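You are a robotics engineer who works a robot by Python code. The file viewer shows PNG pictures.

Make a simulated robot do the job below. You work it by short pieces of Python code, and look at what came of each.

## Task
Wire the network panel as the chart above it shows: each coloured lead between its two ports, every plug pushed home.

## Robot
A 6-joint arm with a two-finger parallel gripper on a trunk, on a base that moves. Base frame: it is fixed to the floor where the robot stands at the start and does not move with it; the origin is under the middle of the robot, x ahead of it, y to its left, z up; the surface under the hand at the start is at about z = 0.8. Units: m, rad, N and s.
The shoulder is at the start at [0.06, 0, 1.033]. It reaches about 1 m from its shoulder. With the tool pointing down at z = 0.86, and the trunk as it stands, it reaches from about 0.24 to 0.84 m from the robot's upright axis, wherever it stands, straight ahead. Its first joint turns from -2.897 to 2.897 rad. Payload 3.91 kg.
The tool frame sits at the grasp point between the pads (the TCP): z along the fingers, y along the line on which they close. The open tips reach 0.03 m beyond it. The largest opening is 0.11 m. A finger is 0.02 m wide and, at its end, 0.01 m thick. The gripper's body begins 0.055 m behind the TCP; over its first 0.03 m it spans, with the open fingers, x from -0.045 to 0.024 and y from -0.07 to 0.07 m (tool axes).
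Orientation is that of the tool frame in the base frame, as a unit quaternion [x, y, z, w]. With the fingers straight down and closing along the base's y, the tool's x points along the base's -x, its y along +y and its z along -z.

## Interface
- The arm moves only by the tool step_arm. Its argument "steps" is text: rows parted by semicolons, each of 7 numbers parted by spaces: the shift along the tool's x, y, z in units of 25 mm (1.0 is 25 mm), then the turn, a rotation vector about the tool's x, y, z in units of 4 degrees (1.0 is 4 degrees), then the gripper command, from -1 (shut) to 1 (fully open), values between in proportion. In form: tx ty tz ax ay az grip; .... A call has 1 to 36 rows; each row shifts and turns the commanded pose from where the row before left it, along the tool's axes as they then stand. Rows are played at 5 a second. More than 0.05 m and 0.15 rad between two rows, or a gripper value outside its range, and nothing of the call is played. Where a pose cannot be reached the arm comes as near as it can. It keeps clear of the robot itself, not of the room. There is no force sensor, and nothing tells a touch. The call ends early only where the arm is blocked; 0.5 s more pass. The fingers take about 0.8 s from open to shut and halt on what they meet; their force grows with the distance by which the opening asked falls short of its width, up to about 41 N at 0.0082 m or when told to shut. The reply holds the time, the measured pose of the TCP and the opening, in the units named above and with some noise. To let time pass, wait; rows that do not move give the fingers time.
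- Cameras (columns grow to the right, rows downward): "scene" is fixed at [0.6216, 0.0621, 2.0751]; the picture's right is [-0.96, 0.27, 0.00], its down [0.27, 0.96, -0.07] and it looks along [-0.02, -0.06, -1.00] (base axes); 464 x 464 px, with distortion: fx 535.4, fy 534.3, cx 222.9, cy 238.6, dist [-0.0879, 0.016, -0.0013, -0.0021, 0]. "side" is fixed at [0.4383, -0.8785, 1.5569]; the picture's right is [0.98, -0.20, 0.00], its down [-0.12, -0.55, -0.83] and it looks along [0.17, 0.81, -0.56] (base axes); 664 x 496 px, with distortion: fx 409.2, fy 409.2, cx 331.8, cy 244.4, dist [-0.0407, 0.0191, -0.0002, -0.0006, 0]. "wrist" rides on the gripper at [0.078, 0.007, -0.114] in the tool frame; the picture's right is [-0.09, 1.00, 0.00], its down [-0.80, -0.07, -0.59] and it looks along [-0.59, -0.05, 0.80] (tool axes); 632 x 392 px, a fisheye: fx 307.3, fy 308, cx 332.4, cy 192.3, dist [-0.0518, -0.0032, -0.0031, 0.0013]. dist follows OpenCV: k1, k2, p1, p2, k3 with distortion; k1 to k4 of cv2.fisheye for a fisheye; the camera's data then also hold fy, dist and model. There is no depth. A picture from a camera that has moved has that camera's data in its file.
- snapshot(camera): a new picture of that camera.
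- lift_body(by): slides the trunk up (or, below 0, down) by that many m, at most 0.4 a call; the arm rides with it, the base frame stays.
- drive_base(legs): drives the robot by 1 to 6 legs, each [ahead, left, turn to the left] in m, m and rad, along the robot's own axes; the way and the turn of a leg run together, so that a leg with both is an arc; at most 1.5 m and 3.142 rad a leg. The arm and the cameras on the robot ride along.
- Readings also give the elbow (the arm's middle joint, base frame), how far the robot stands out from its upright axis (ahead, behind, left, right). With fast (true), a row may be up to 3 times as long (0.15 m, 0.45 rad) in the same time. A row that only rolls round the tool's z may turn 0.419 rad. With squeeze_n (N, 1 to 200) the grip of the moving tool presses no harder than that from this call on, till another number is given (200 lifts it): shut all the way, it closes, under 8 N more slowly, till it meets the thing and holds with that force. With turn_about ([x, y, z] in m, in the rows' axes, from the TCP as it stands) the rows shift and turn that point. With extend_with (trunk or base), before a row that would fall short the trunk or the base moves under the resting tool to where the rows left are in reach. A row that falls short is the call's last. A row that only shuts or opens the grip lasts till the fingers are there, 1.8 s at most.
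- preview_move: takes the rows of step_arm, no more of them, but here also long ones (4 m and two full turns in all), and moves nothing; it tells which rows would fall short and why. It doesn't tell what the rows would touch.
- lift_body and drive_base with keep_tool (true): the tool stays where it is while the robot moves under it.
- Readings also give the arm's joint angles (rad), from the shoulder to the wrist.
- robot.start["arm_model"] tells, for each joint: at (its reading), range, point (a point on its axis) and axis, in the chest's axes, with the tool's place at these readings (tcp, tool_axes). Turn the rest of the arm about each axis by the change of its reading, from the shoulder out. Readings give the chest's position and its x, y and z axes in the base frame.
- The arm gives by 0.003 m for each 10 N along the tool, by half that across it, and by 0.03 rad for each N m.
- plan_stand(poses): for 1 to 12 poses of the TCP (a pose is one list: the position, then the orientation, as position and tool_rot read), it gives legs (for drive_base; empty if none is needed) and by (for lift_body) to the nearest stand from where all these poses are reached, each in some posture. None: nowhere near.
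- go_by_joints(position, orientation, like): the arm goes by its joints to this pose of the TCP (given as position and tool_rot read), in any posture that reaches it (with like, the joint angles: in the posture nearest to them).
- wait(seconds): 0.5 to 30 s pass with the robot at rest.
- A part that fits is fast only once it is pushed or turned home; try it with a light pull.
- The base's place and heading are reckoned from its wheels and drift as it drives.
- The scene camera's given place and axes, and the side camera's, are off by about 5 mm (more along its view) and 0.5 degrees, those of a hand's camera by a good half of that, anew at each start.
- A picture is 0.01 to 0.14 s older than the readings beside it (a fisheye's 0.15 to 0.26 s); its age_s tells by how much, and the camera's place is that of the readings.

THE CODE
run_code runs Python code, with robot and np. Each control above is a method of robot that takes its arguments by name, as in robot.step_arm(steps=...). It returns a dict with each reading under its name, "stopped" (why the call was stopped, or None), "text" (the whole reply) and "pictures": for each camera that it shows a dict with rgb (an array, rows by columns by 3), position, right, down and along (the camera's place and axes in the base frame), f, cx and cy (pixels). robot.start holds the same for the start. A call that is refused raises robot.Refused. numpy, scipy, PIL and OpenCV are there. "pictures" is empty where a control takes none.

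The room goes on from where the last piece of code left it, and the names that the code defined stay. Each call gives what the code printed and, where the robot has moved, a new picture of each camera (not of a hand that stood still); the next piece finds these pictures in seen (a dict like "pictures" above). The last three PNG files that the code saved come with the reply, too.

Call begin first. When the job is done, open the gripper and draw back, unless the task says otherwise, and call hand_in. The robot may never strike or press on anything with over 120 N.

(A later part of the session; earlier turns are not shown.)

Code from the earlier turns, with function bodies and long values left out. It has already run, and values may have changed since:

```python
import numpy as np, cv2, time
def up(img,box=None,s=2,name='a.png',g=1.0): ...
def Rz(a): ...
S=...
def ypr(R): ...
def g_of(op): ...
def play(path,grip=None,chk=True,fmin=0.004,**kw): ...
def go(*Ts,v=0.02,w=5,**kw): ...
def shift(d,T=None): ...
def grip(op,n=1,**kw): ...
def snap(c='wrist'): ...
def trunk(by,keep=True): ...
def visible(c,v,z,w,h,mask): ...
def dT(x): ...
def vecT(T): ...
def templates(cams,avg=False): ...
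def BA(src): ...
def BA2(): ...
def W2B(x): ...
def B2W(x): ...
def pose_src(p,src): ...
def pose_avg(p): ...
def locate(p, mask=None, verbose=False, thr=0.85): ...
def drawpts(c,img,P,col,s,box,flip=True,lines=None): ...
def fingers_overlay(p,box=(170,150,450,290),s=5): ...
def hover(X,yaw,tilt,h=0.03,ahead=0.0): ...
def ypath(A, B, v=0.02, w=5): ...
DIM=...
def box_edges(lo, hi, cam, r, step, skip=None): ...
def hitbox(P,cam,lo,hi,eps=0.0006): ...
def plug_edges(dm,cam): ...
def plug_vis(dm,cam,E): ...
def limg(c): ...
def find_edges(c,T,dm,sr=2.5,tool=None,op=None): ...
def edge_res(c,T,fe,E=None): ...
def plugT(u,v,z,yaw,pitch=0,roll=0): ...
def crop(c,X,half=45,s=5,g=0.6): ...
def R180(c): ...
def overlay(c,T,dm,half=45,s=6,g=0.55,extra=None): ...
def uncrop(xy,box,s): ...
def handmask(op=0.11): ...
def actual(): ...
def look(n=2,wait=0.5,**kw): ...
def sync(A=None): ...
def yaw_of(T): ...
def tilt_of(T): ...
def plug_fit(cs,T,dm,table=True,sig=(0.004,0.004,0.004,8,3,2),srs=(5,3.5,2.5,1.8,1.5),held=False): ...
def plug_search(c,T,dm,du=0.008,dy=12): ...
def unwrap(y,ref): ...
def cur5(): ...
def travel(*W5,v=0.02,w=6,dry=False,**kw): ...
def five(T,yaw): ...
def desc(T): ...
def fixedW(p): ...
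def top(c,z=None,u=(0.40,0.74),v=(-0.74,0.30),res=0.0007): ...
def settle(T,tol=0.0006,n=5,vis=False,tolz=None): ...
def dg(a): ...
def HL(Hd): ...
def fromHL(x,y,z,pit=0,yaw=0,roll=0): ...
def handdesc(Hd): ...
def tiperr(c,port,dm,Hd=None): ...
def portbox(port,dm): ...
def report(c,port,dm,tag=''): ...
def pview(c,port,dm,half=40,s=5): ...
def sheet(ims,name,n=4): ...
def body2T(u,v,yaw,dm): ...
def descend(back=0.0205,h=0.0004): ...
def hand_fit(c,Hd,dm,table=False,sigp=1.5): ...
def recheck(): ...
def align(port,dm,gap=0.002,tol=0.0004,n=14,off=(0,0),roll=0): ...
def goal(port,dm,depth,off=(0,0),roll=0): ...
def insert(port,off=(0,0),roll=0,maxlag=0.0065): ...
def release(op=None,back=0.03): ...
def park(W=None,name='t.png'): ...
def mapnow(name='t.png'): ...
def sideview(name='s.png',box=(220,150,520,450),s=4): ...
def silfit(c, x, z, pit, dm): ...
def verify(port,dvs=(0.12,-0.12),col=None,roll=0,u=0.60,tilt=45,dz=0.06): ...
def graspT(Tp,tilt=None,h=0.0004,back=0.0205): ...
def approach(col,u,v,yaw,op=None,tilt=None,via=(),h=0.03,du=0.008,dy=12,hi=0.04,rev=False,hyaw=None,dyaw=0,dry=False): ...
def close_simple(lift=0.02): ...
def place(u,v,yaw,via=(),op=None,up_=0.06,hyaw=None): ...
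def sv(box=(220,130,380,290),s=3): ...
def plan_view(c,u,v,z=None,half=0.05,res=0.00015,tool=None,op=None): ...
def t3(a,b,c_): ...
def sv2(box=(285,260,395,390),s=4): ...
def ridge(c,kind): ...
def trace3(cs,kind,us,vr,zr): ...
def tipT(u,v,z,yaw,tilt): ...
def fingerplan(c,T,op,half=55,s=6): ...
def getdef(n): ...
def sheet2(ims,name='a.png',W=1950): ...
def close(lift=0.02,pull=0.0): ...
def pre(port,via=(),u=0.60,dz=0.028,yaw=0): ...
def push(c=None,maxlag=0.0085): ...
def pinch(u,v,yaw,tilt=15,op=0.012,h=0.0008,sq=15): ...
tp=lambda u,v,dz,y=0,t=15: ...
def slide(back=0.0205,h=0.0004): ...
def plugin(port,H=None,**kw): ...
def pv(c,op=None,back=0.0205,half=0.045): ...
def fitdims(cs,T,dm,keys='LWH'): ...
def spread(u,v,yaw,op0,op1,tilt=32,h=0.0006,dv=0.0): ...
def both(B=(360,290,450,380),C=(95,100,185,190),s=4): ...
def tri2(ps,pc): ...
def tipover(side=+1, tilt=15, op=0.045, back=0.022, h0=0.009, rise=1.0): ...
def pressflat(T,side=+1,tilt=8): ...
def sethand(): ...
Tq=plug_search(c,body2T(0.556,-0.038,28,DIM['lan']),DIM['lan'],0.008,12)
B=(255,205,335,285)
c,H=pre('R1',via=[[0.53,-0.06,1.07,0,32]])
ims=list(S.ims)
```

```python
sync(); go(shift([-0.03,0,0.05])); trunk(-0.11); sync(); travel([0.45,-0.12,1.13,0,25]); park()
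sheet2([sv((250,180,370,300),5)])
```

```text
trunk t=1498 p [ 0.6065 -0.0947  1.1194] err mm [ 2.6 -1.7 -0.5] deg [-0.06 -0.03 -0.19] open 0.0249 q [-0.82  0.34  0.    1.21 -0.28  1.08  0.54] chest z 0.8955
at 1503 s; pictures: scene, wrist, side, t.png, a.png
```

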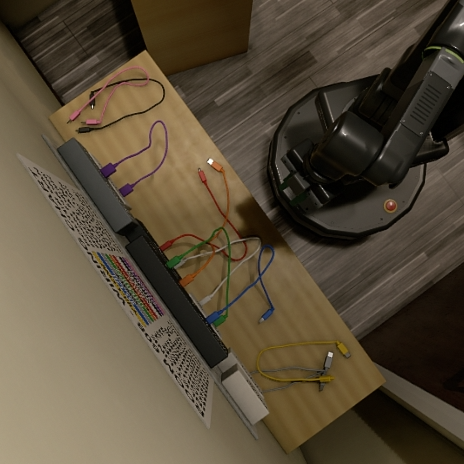

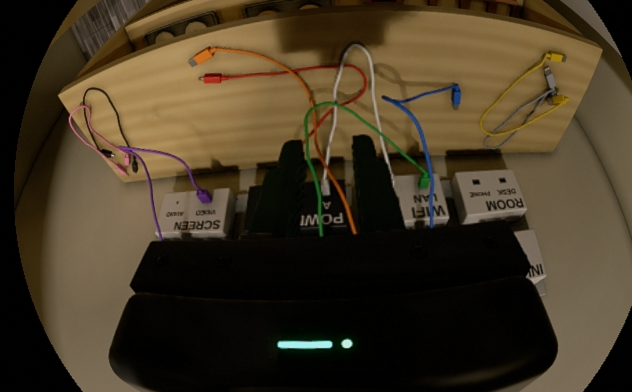

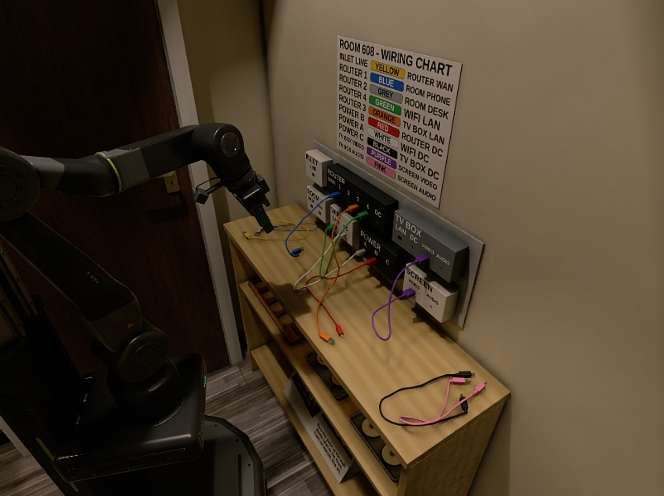

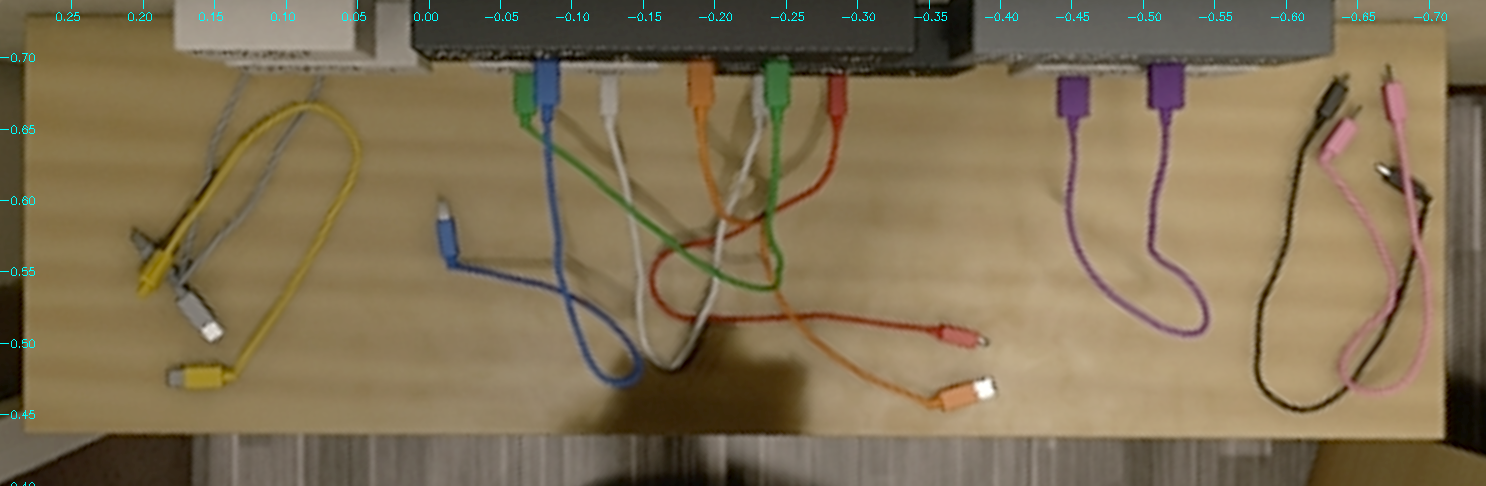

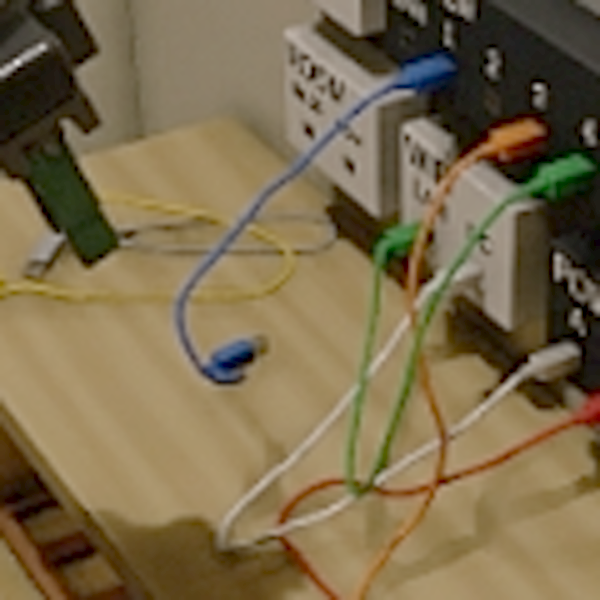

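```python
def tipover(side=+1,tilt=15,op=0.045,back=0.022,h0=0.009,rise=1.0,aend=58):
    Tp=S.Tp; y=Tp[:3,1].copy(); y[2]=0; y/=np.linalg.norm(y); y*=side
    G=graspT(Tp,tilt,h0,back); off=op/2-0.0055
    A=shift(y*(off-0.003),G)
    sync(); go(shift([0,0,0.015],A),v=0.008,w=4,grip=g_of(op)); settle(shift([0,0,0.012],A),0.001,2); sync(); go(A,v=0.005); settle(A,0.0007,3)
    hc=h0+0.001; r=np.hypot(0.011,hc); a0=np.arctan2(hc,-0.011); path=[shift(y*(off-0.0015),G),shift(y*off,G)]
    for a in np.linspace(a0,np.radians(aend),14)[1:]: path.append(shift(y*(off+0.011+r*np.cos(a))+[0,0,rise*(r*np.sin(a)-hc)],G))
    sync(); play(path,chk=False); sync(); go(shift([0,0,0.02]),v=0.008)
    return y
def rollfit(c,Tg,dm,rolls=(0,-20,-35,-50,-65,-90),dxs=(-0.006,-0.003,0,0.003,0.006),dys=(-0.004,0,0.004)):
    out=[]; yw=ypr(Tg[:3,:3])[0]
    for r_ in rolls:
        best=None
        for dx in dxs:
            for dy in dys:
                p_=Tg[:3,3]+Rz(np.radians(yw))@[dx,dy,0]; hz=(dm['H']*abs(np.cos(np.radians(r_)))+dm['W']*abs(np.sin(np.radians(r_))))/2
                Tk,qk=plug_fit([c],plugT(p_[0],p_[1],S.zt+hz,yw,0,r_),dm,sig=(.003,.003,.003,8,1.5,5),srs=(4,2.5,1.5))
                if best is None or qk>best[1]: best=(Tk,qk)
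        out.append(best)
    out.sort(key=lambda a:-a[1]); return out
c=approach('blue_s',0.572,-0.014,5,op=0.045,via=[[0.42,0.02,1.08,0,28],[0.52,0.02,0.98,5,32]])
ims=[S.ims[0]]; Ts=S.Tp.copy()
y=tipover(+1)
p=Ts[:3,3]-Ts[:3,0]*0.013+y*0.014
c=approach('blue',p[0],p[1],ypr(Ts[:3,:3])[0],op=0.024,hi=0.002,du=0.01,dy=20)
sheet2(ims+[pv(c),S.ims[0]])
```

```text
found [ 0.5839 -0.013   0.8084] ypr [ 7.9  0.  -1.1] q 51
found [0.5865 0.0012 0.8068] ypr [ 6.8 -0.1  2.2] q 61
at 1521 s; pictures: scene, wrist, side, a.png
```

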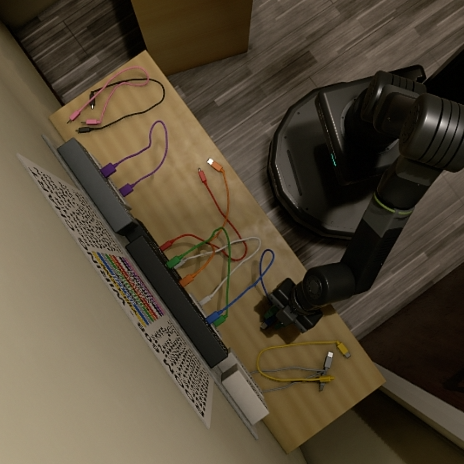

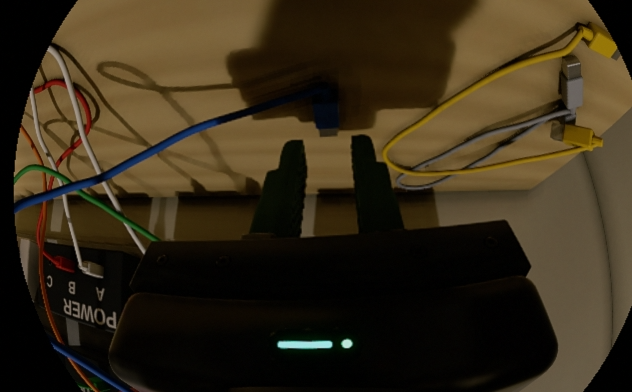

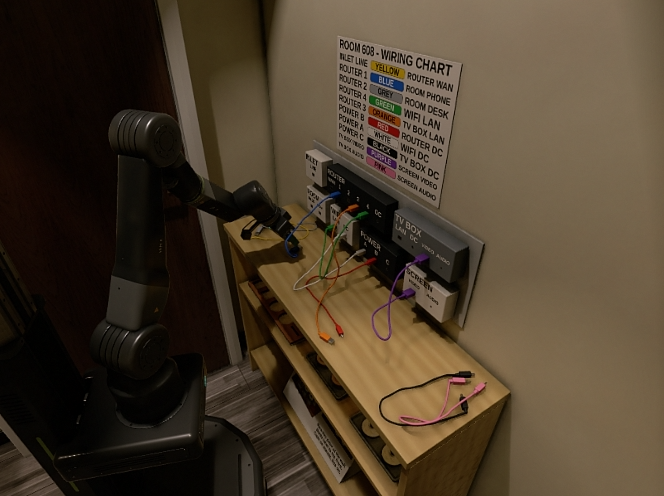

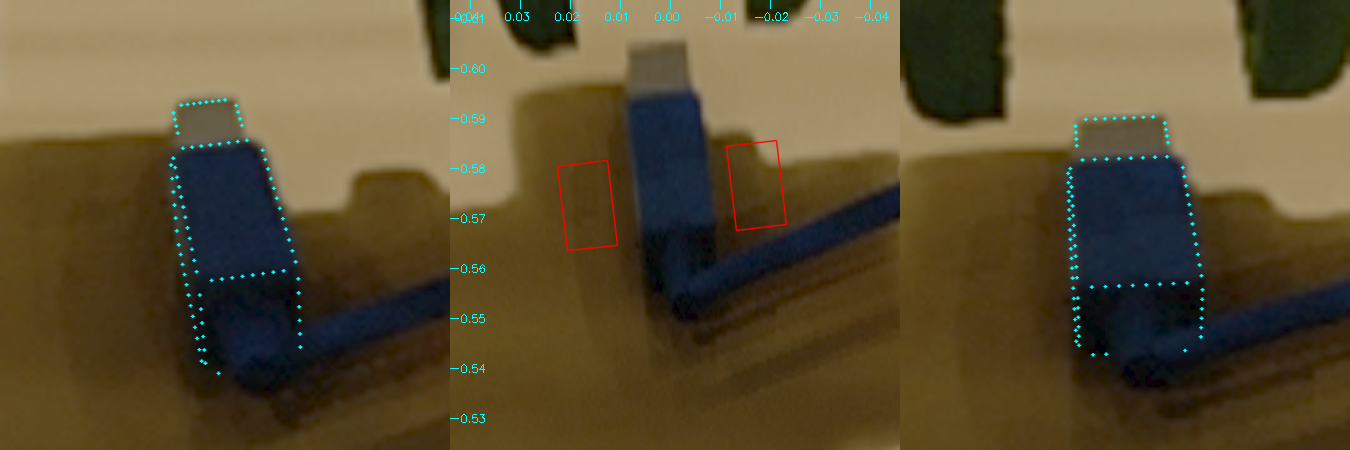

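```python
S.op=0.021; grip(0.021); descend(); close(); sethand(); ims=S.ims[-3:]
c,H=pre('PHONE',via=[[0.56,0.01,0.91,3,32]])
sheet2(ims+S.ims[1:])
```

```text
low [0.5868 0.001  0.8066] ypr [6.2 0.  0.4] q 111
at grasp, err mm [-0.19  0.35  0.12]
pre [0.586  0.0012 0.8067] ypr [ 6.4 -0.6  1.7] q 51
open  [ 0.0268 -0.0005 -0.0264] ypr [ 0.4 -0.6  1.7]
shut  [ 0.028   0.0002 -0.0271] ypr [ 0.  -0.8 -0. ] q 36 opening 0.0134
lift  [ 0.028   0.0001 -0.0272] ypr [ 0.  -0.3 -0. ] q 38 opening 0.0134
use   [ 0.028   0.0001 -0.0271] ypr [ 0.  -0.5  0. ]
held  [ 0.0279  0.0001 -0.027 ] ypr [ 0.  -0.4 -0. ] q 41 opening 0.0134
at 1531 s; pictures: scene, wrist, side, a.png
```

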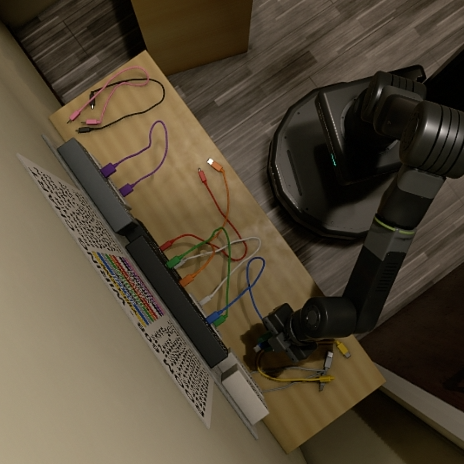

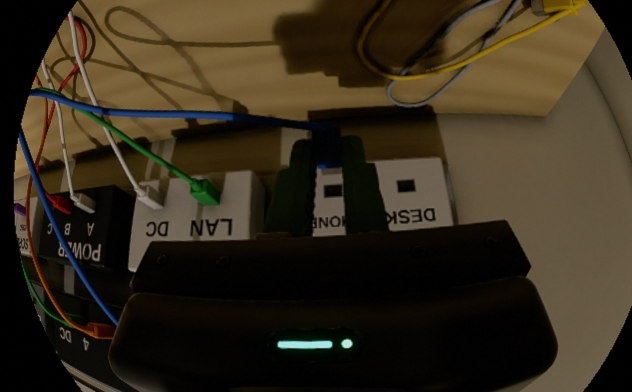

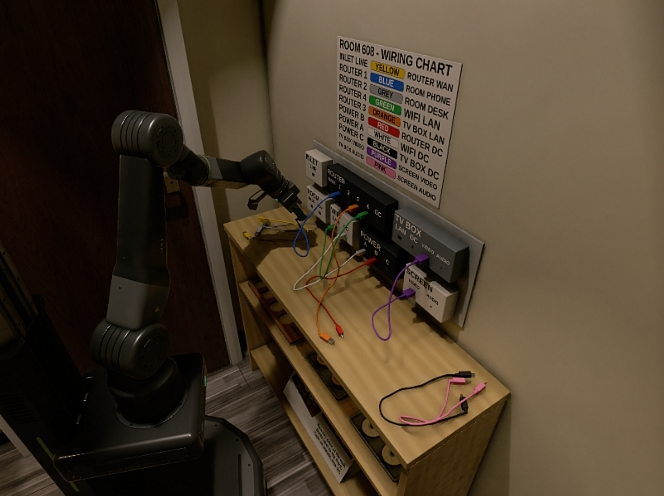

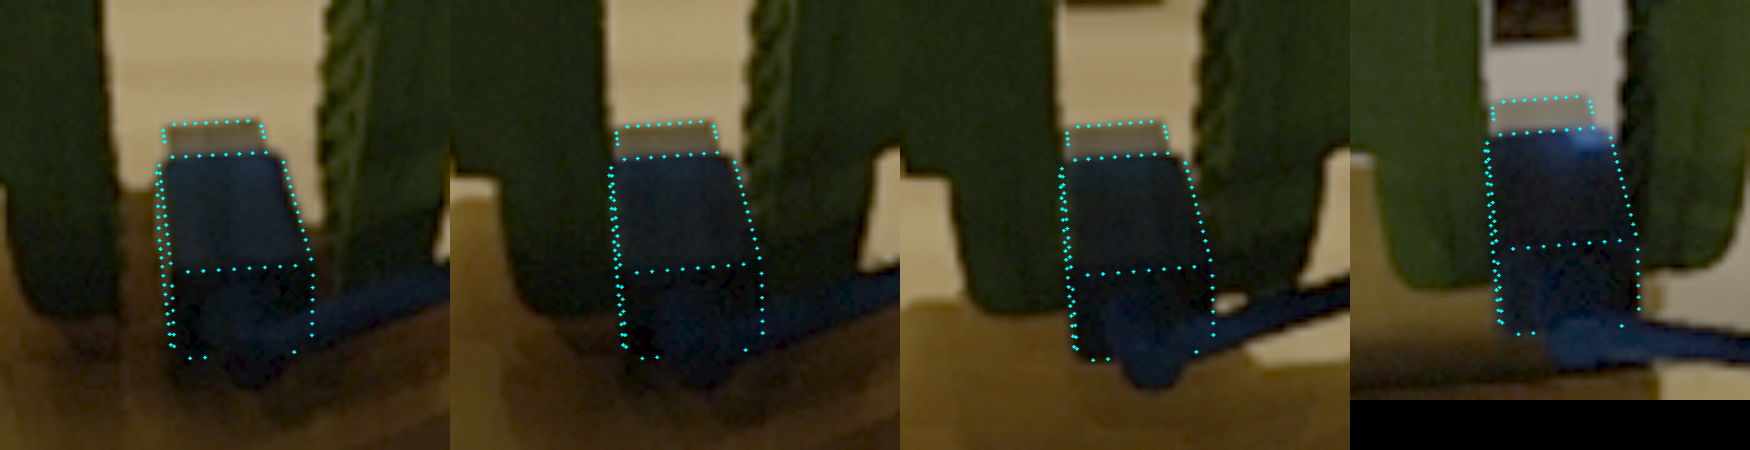

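```python
S.hand=fromHL(0.0278,0.0001,-0.0269,-0.4); S.ims=[]
ok=plugin('PHONE'); sheet2(S.ims)
```

```text
aligned after 2 err mm [-0.09  0.06  0.4 ] ypr [ 0.06  0.13 -0.01] n 5 rms 0.04
 tip depth,dv,dz mm [-2.09  0.06  0.4 ] ypr [ 0.1  0.1 -0. ] cmd-act [0. 0. 0.] open 0.0134 n 5
 tip depth,dv,dz mm [ 1.52 -0.41 -0.13] ypr [ 0.1 -0.  -0. ] cmd-act [-0.09  0.45  0.43] open 0.0134 n 4
 tip depth,dv,dz mm [ 2.67 -0.33 -0.16] ypr [ 0.  0. -0.] cmd-act [0.78 0.36 0.48] open 0.0134 n 4
 tip depth,dv,dz mm [ 4.18 -0.2  -0.11] ypr [ 0.  -0.3 -0.2] cmd-act [1.64 0.18 0.23] open 0.0134 n 4
 tip depth,dv,dz mm [ 6.53 -0.29 -0.13] ypr [ 0.1 -0.3 -0.1] cmd-act [1.75 0.26 0.14] open 0.0134 n 4
 tip depth,dv,dz mm [ 7.54 -0.34 -0.15] ypr [ 0.1 -0.4 -0.1] cmd-act [3.22 0.19 0.08] open 0.0134 n 4
 tip depth,dv,dz mm [ 8.34 -0.34 -0.11] ypr [ 0.2 -0.5 -0. ] cmd-act [ 4.85  0.2  -0.09] open 0.0134 n 4
 tip depth,dv,dz mm [11.73 -0.29 -0.14] ypr [ 0.1 -0.5 -0.1] cmd-act [ 4.   -0.02  0.02] open 0.0134 n 4
 tip depth,dv,dz mm [12.87 -0.19 -0.18] ypr [-0.1 -0.8 -0.2] cmd-act [ 5.2  -0.33 -0.18] open 0.0134 n 4
 tip depth,dv,dz mm [12.93 -0.17 -0.2 ] ypr [-0.1 -1.1 -0.3] cmd-act [ 7.51 -0.26 -0.3 ] open 0.0134 n 4
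SEATED depth 12.93 of 12.4
pull tip depth,dv,dz mm [12.84 -0.18 -0.09] ypr [-0.2 -0.2 -0.2] cmd-act [-0.81  0.06  0.48] open 0.0134 n 4
push tip depth,dv,dz mm [12.74 -0.2  -0.08] ypr [-0.2 -0.7 -0.2] cmd-act [ 4.39 -0.03 -0.33] open 0.0134 n 4
released True
at 1552 s; pictures: scene, wrist, side, a.png
```

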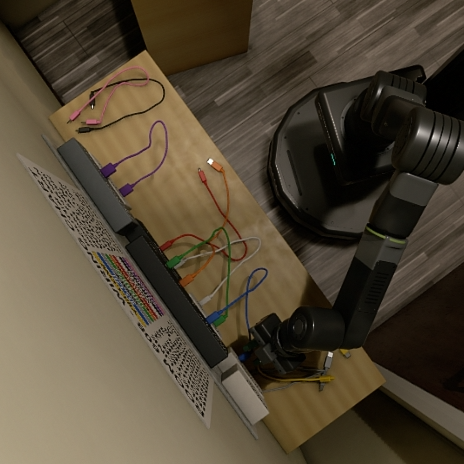

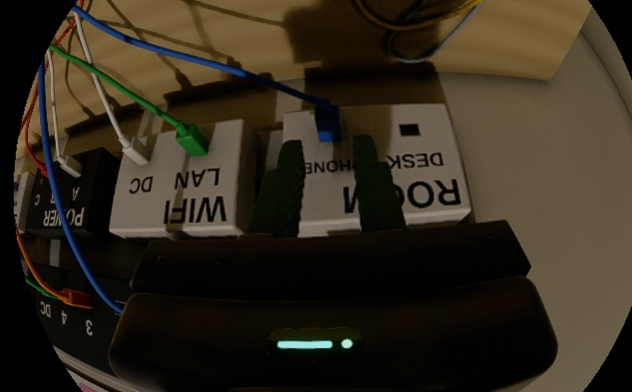

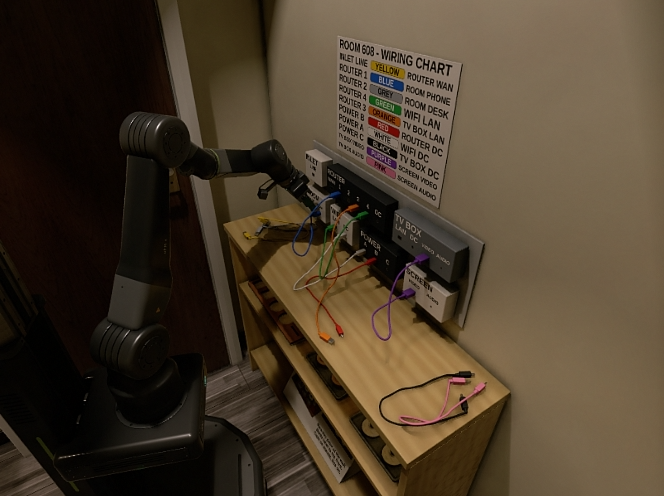

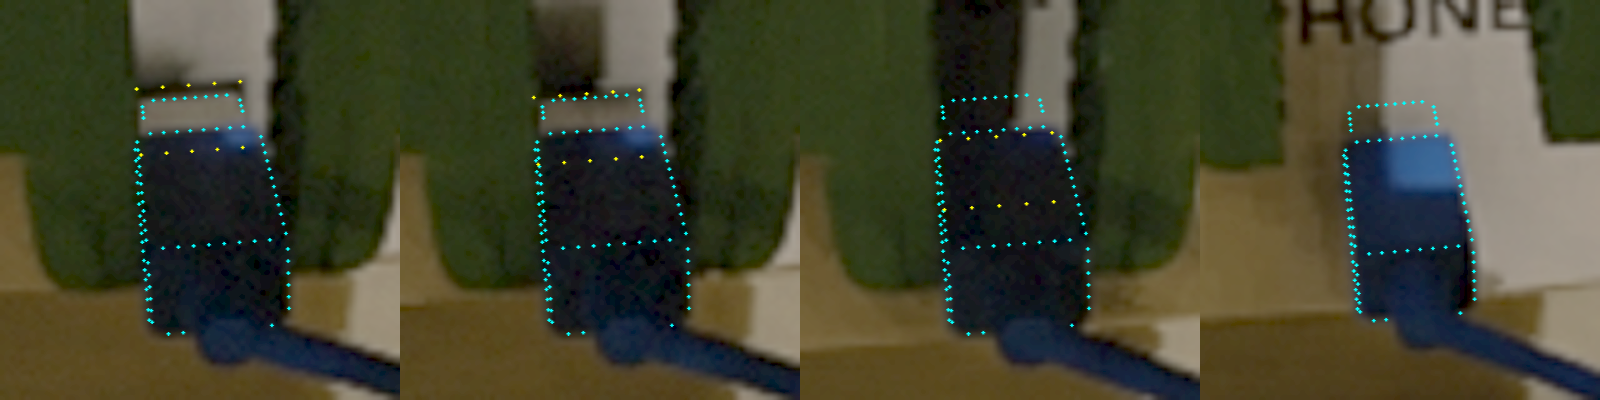

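```python
sync(); go(shift([-0.03,0.02,0.05])); travel([0.55,0.04,1.10,0,28],[0.42,-0.1,1.12,0,25],[0.42,-0.55,1.10,0,20],[0.58,-0.65,0.95,0,10],grip=1.0)
c=look(3)
sheet2([plan_view(c,0.59,-0.63,z=S.zt+0.006,half=0.14,res=0.0003)])
for t_ in (32,42,45):
    try: approach('pink',0.668,-0.675,5,op=0.02,tilt=t_,dry=True)
    except Exception as e: print(t_,e)
```

```text
check: clear(finger,body,arm) [0.0014 0.0568 0.0982] ikerr 0.0000 maxjump 0.08 min wrist 0.92 q_end [ 0.29  0.97  0.    0.87  0.46  0.92 -0.94]
check: clear(finger,body,arm) [0.0014 0.0344 0.0857] ikerr 0.0000 maxjump 0.12 min wrist 0.81 q_end [ 0.34  0.94  0.    0.95  0.7   0.81 -1.16]
check: clear(finger,body,arm) [0.0014 0.0261 0.0801] ikerr 0.0000 maxjump 0.14 min wrist 0.79 q_end [ 0.35  0.94  0.    0.97  0.79  0.79 -1.24]
at 1566 s; pictures: scene, wrist, side, a.png
```

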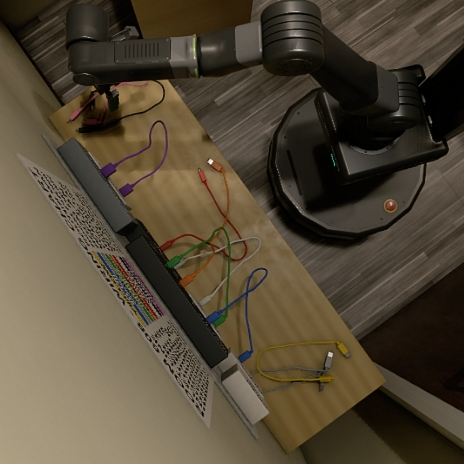

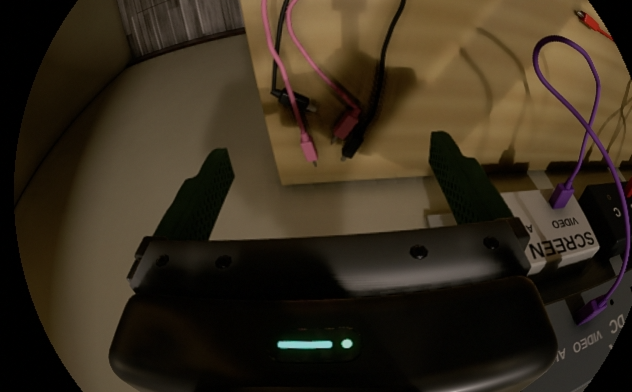

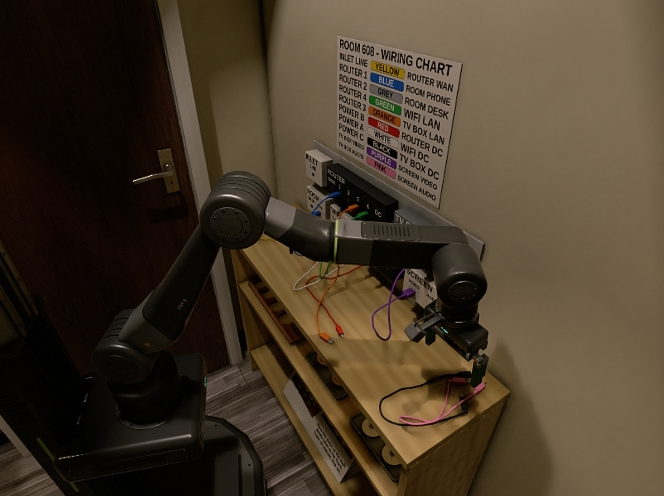

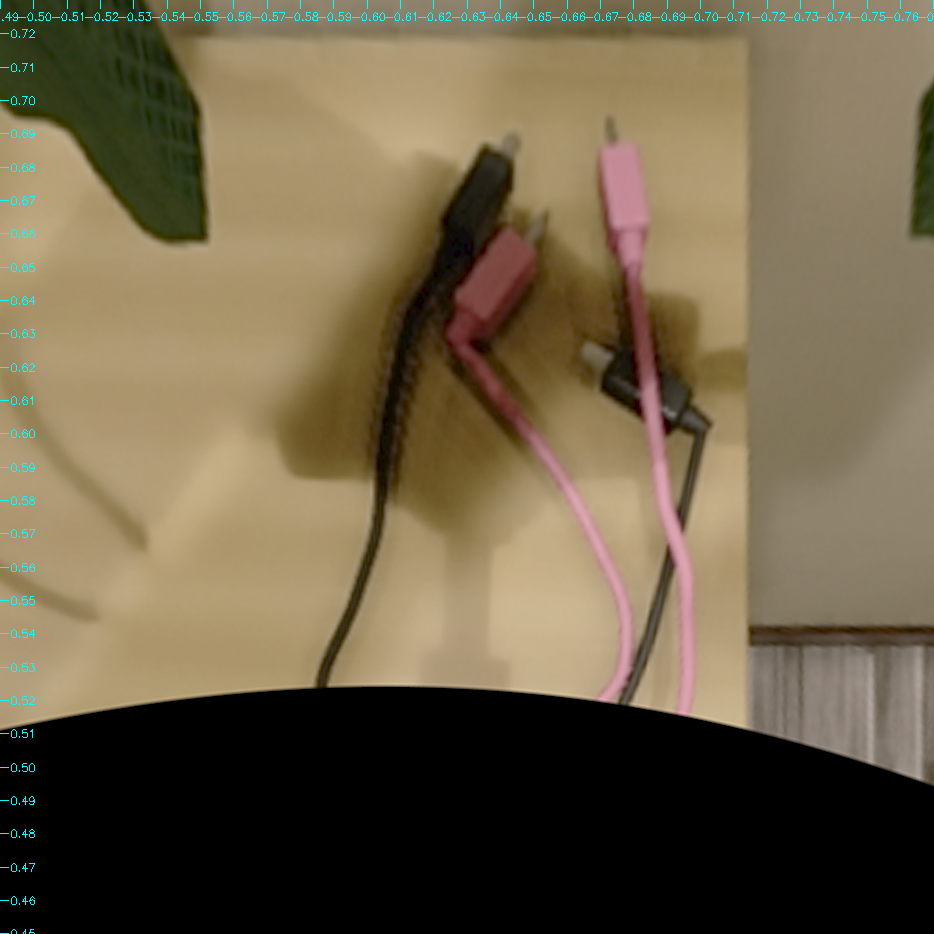

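```python
c=approach('pink',0.670,-0.677,7,op=0.02,tilt=42,du=0.007,dy=8)
im=pv(c,back=0.0195); descend(back=0.0195); sheet2([im]+S.ims)
```

```text
found [ 0.6782 -0.6757  0.8068] ypr [ 6.3 -0.8 -1.1] q 40
low [ 0.6782 -0.676   0.8068] ypr [ 5.9 -1.  -2. ] q 53
at grasp, err mm [-0.31  0.78 -0.5 ]
pre [ 0.6827 -0.676   0.807 ] ypr [ 5.9 -2.1 -3.6] q 43
at 1574 s; pictures: scene, wrist, side, a.png
```

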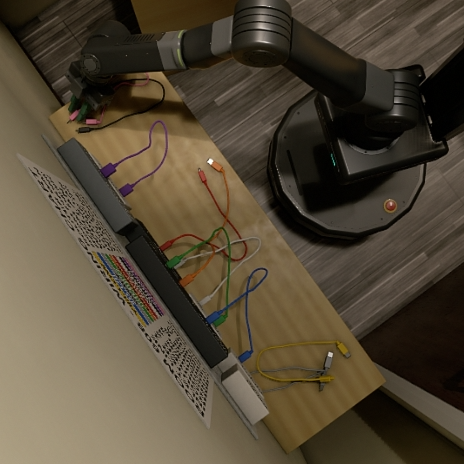

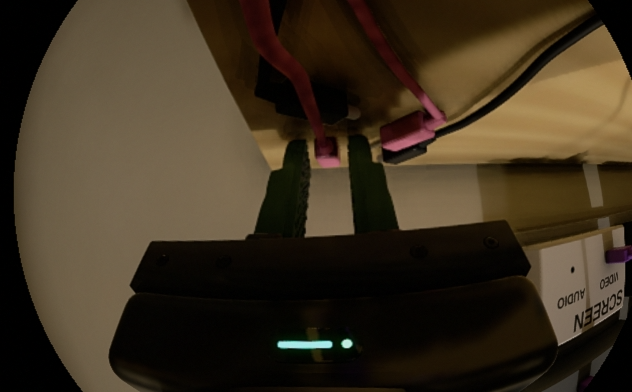

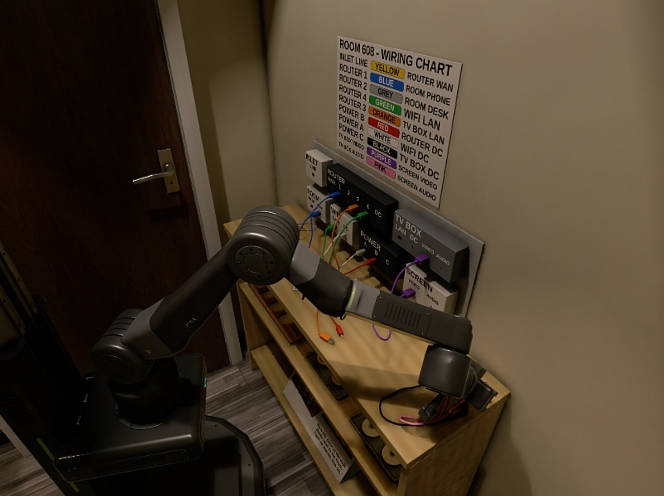

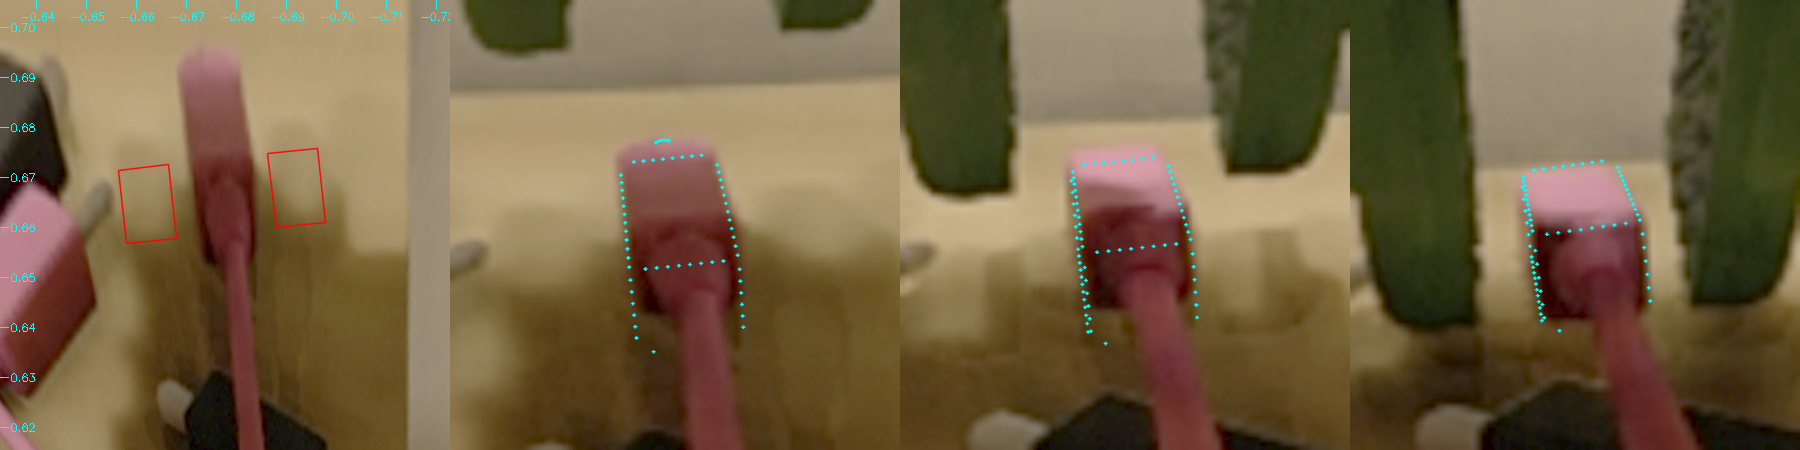

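```python
cs=S.cs+[S.cpre]; res=[]
for u_ in (0.681,0.684,0.687):
    for pit in (-2,-6,-10):
        Tk,qk=plug_fit(cs,plugT(u_,-0.6755,S.zt+0.0056,6,pit,0),S.dm,sig=(.004,.004,.004,8,6,3),srs=(3,2,1.5)); res.append((qk,Tk)); print(u_,pit,desc(Tk),'%.0f'%qk)
res.sort(key=lambda a:-a[0]); Tk=res[0][1]
sheet2([overlay(x,Tk,S.dm,35,6) for x in cs])
```

```text
0.681 -2 [ 0.682  -0.6754  0.8071] ypr [ 7.  -4.5 -4.2] 116
0.681 -6 [ 0.6818 -0.6753  0.807 ] ypr [ 6.9 -6.6 -4.3] 126
0.681 -10 [ 0.6818 -0.6753  0.807 ] ypr [ 6.9 -6.7 -4.4] 126
0.684 -2 [ 0.6819 -0.6753  0.807 ] ypr [ 7.  -6.5 -4.4] 125
0.684 -6 [ 0.6819 -0.6753  0.807 ] ypr [ 6.9 -6.6 -4.3] 126
0.684 -10 [ 0.6818 -0.6753  0.807 ] ypr [ 6.9 -7.3 -4.4] 121
0.687 -2 [ 0.6819 -0.6753  0.807 ] ypr [ 6.9 -6.7 -4.3] 128
0.687 -6 [ 0.6819 -0.6753  0.807 ] ypr [ 6.9 -6.7 -4.3] 128
0.687 -10 [ 0.6818 -0.6753  0.807 ] ypr [ 6.8 -8.2 -4.4] 115
at 1574 s; pictures: a.png
```

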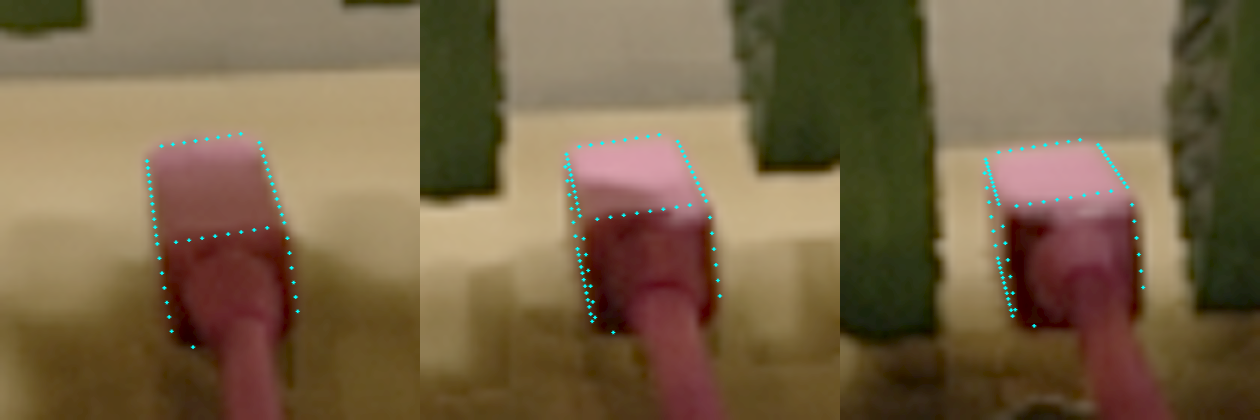

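```python
S.Tp=plugT(0.6819,-0.6756,0.8068,6.3,-6.5,0); S.ims=[]
Gt=graspT(S.Tp,S.tilt,0.0006,0.0195); sync(); go(Gt,v=0.003,fmin=-0.003); print(dg(settle(Gt,0.0006,3)))
c=look(3); Tk,qk=plug_fit([c],S.Tp,S.dm,sig=(.001,.004,.004,8,2,1),srs=(3,2,1.5)); print(desc(Tk),qk); S.Tp=Tk; S.cpre=c; S.ims.append(overlay(c,Tk,S.dm,45,5))
close(); sethand(); sheet2(S.ims)
```

```text
[ 0.78 -0.37  0.35]
[ 0.6826 -0.6753  0.8069] ypr [ 6.7 -5.4 -2.8] 46.21260605454445
open  [ 0.0319  0.0003 -0.0234] ypr [ 0.2 -5.4 -2.4]
shut  [ 0.0335 -0.     -0.0239] ypr [-0.  -5.5 -0. ] q 43 opening 0.0107
lift  [ 0.0334  0.     -0.024 ] ypr [-0.  -5.9  0. ] q 38 opening 0.0107
use   [ 0.0335  0.0001 -0.024 ] ypr [ 0.  -5.7  0. ]
at 1580 s; pictures: scene, wrist, side, a.png
```

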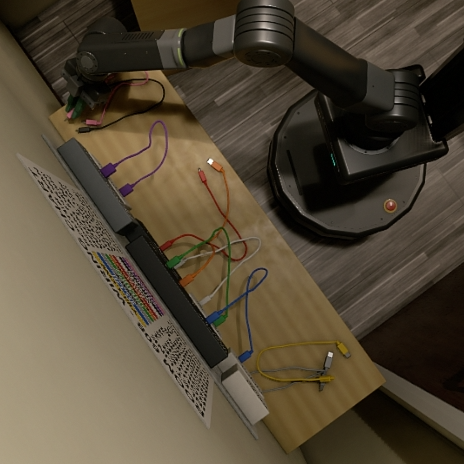

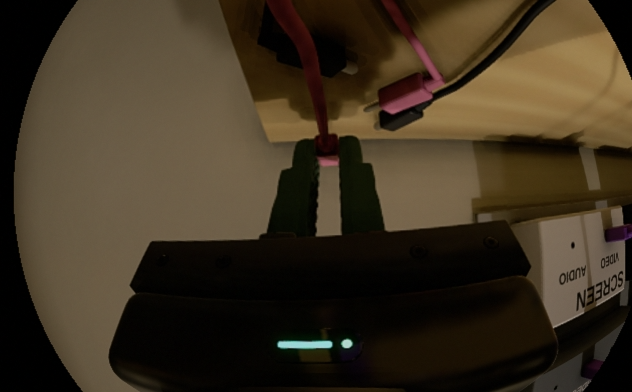

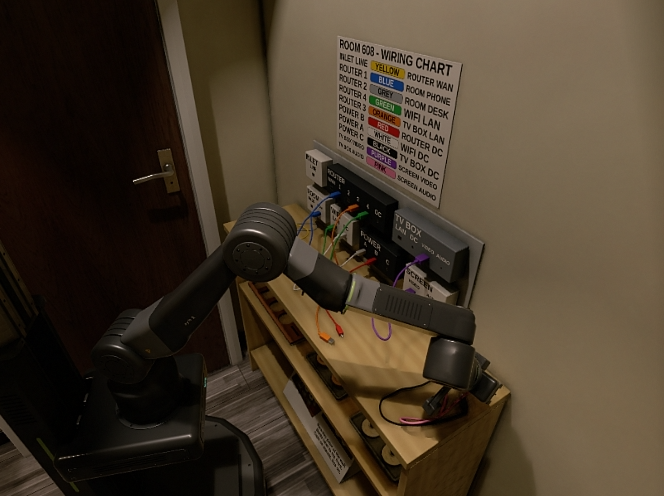

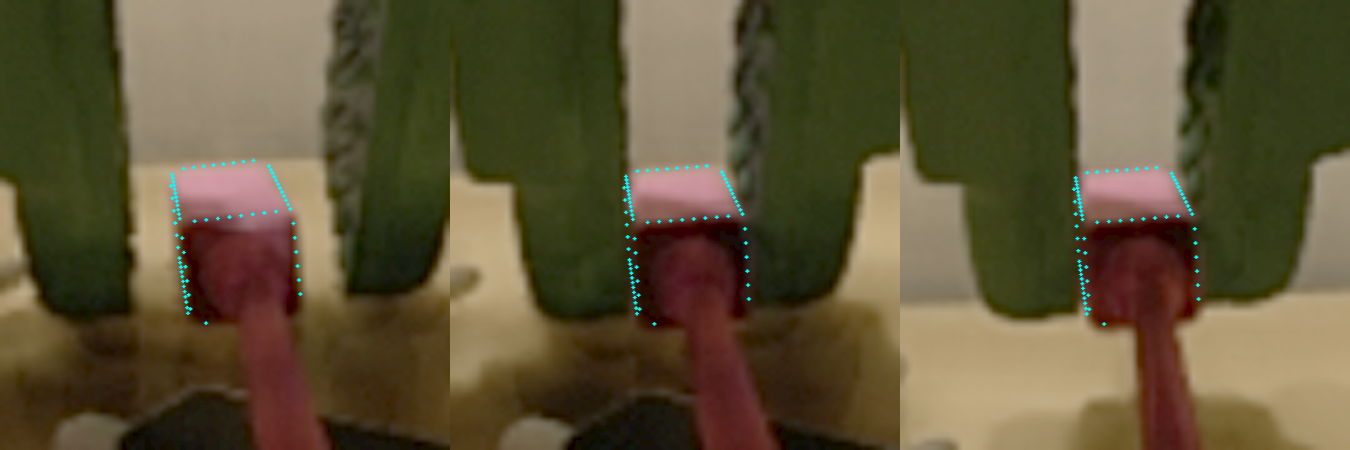

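```python
S.hand=fromHL(0.0328,0.0001,-0.0238,-5.0)
Gl=goal('SAUD',S.dm,-0.015); print(five(Gl,0))
g5=five(Gl,0)
sync(); print(travel([0.63,-0.67,0.92,3,45],[g5[0],-0.60,g5[2],0,g5[4]],g5,five(goal('SAUD',S.dm,0.0137),0),dry=True)[0])
travel([0.63,-0.67,0.92,3,45],[g5[0],-0.58,g5[2],0,g5[4]],v=0.01); c=look(1); ims=[up(R180(c),(0,60,631,391),1,None,0.6)]
travel([g5[0],-0.535,g5[2],0,g5[4]],v=0.005); c=look(1); ims.append(up(R180(c),(0,60,631,391),1,None,0.6))
travel(g5,v=0.005); c,H=recheck(); ims.append(up(R180(c),(0,60,631,391),1,None,0.6)); print(c['n'])
sheet2(ims+S.ims)
```

```text
[np.float64(0.6173916369011323), np.float64(-0.4940180613748971), np.float64(0.918059280365652), np.float64(0.0), np.float64(47.00000000000001)]
check: clear(finger,body,arm) [0.006  0.0443 0.0837] ikerr 0.0000 maxjump 0.06 min wrist 0.49 q_end [ 0.05  0.6   0.    1.36  0.65  0.49 -0.88]
[0.006  0.0443 0.0837]
held  [ 0.0328 -0.     -0.0238] ypr [-0.  -5.3 -0. ] q 40 opening 0.0107
9
at 1590 s; pictures: scene, wrist, side, a.png
```

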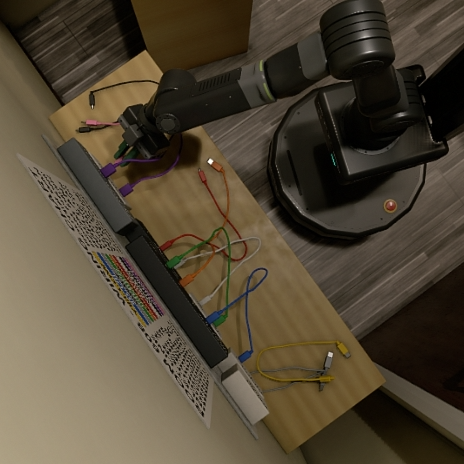

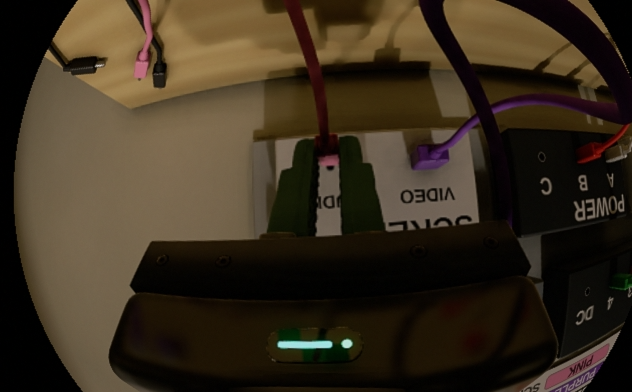

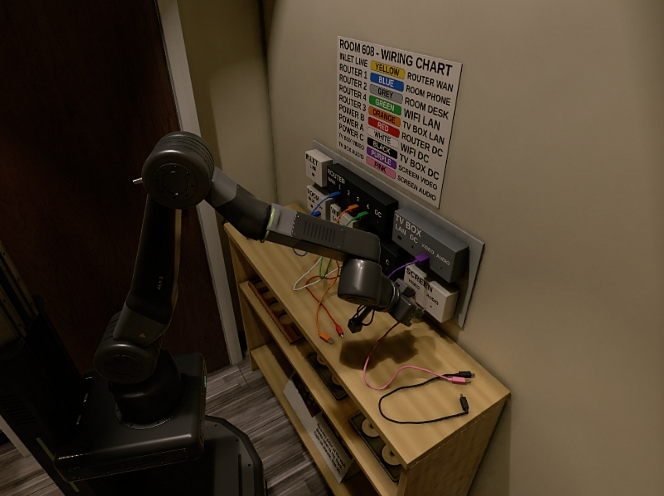

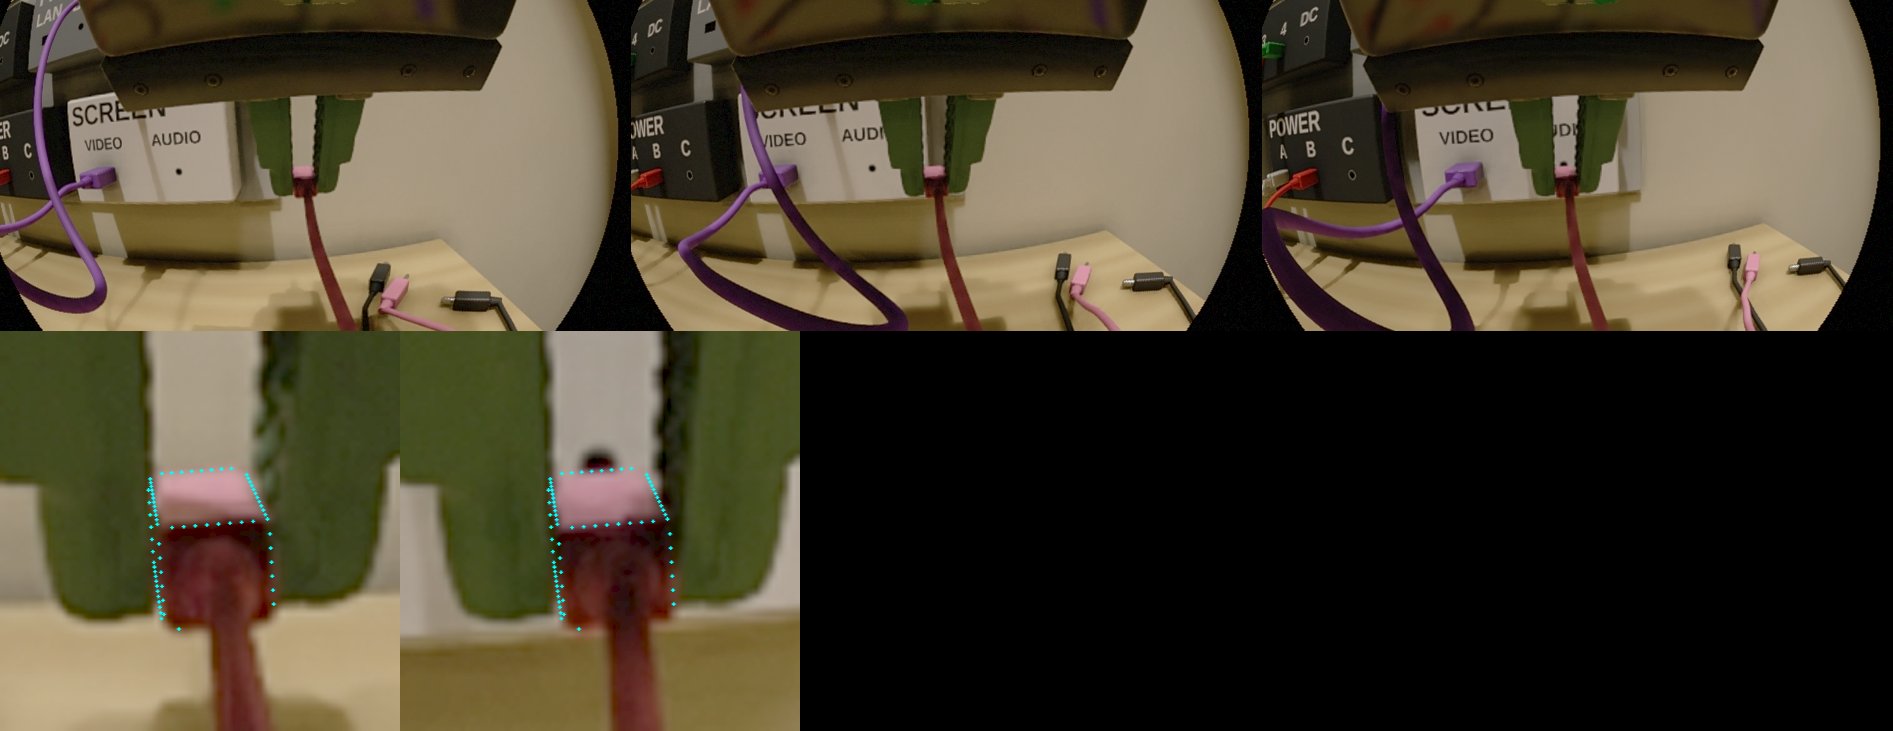

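```python
S.hand=fromHL(0.0328,0.0001,-0.0238,-5.2); S.ims=[]
ok=insert('SAUD'); sheet2(S.ims)
```

```text
aligned after 3 err mm [ 0.49 -0.19  0.42] ypr [-0.1   0.09  0.1 ] n 6 rms 0.08
 tip depth,dv,dz mm [-1.51 -0.19  0.42] ypr [-0.1  0.1  0.1] cmd-act [0. 0. 0.] open 0.0107 n 6
 tip depth,dv,dz mm [ 0.15 -1.27  0.62] ypr [-0.1  0.1  0.1] cmd-act [ 1.35  1.09 -0.21] open 0.0107 n 6
 tip depth,dv,dz mm [ 1.11 -0.77  0.51] ypr [ 0.1 -0.1  0.2] cmd-act [ 2.32  0.74 -0.25] open 0.0107 n 7
 tip depth,dv,dz mm [3.98 0.   0.82] ypr [0.3 0.  0.3] cmd-act [ 1.49  0.18 -0.47] open 0.0107 n 7
 tip depth,dv,dz mm [ 5.44 -0.06  0.84] ypr [0.2 0.1 0.2] cmd-act [ 2.56  0.14 -0.27] open 0.0107 n 6
 tip depth,dv,dz mm [6.89 0.02 0.84] ypr [0.1 0.  0.2] cmd-act [ 3.59 -0.12 -0.24] open 0.0107 n 7
 tip depth,dv,dz mm [8.8  0.01 0.85] ypr [ 0.2 -0.2  0.3] cmd-act [ 4.1   0.05 -0.37] open 0.0107 n 6
 tip depth,dv,dz mm [11.69  0.03  0.79] ypr [ 0.3 -0.2  0.4] cmd-act [ 3.71  0.09 -0.2 ] open 0.0107 n 4
 tip depth,dv,dz mm [13.66  0.08  0.69] ypr [ 0.3 -0.5  0.3] cmd-act [ 4.14  0.01 -0.26] open 0.0107 n 4
 tip depth,dv,dz mm [13.7   0.04  0.74] ypr [ 0.3 -0.6  0.4] cmd-act [ 6.55  0.06 -0.33] open 0.0107 n 3
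SEATED depth 13.70 of 13.7
at 1605 s; pictures: scene, wrist, side, a.png
```

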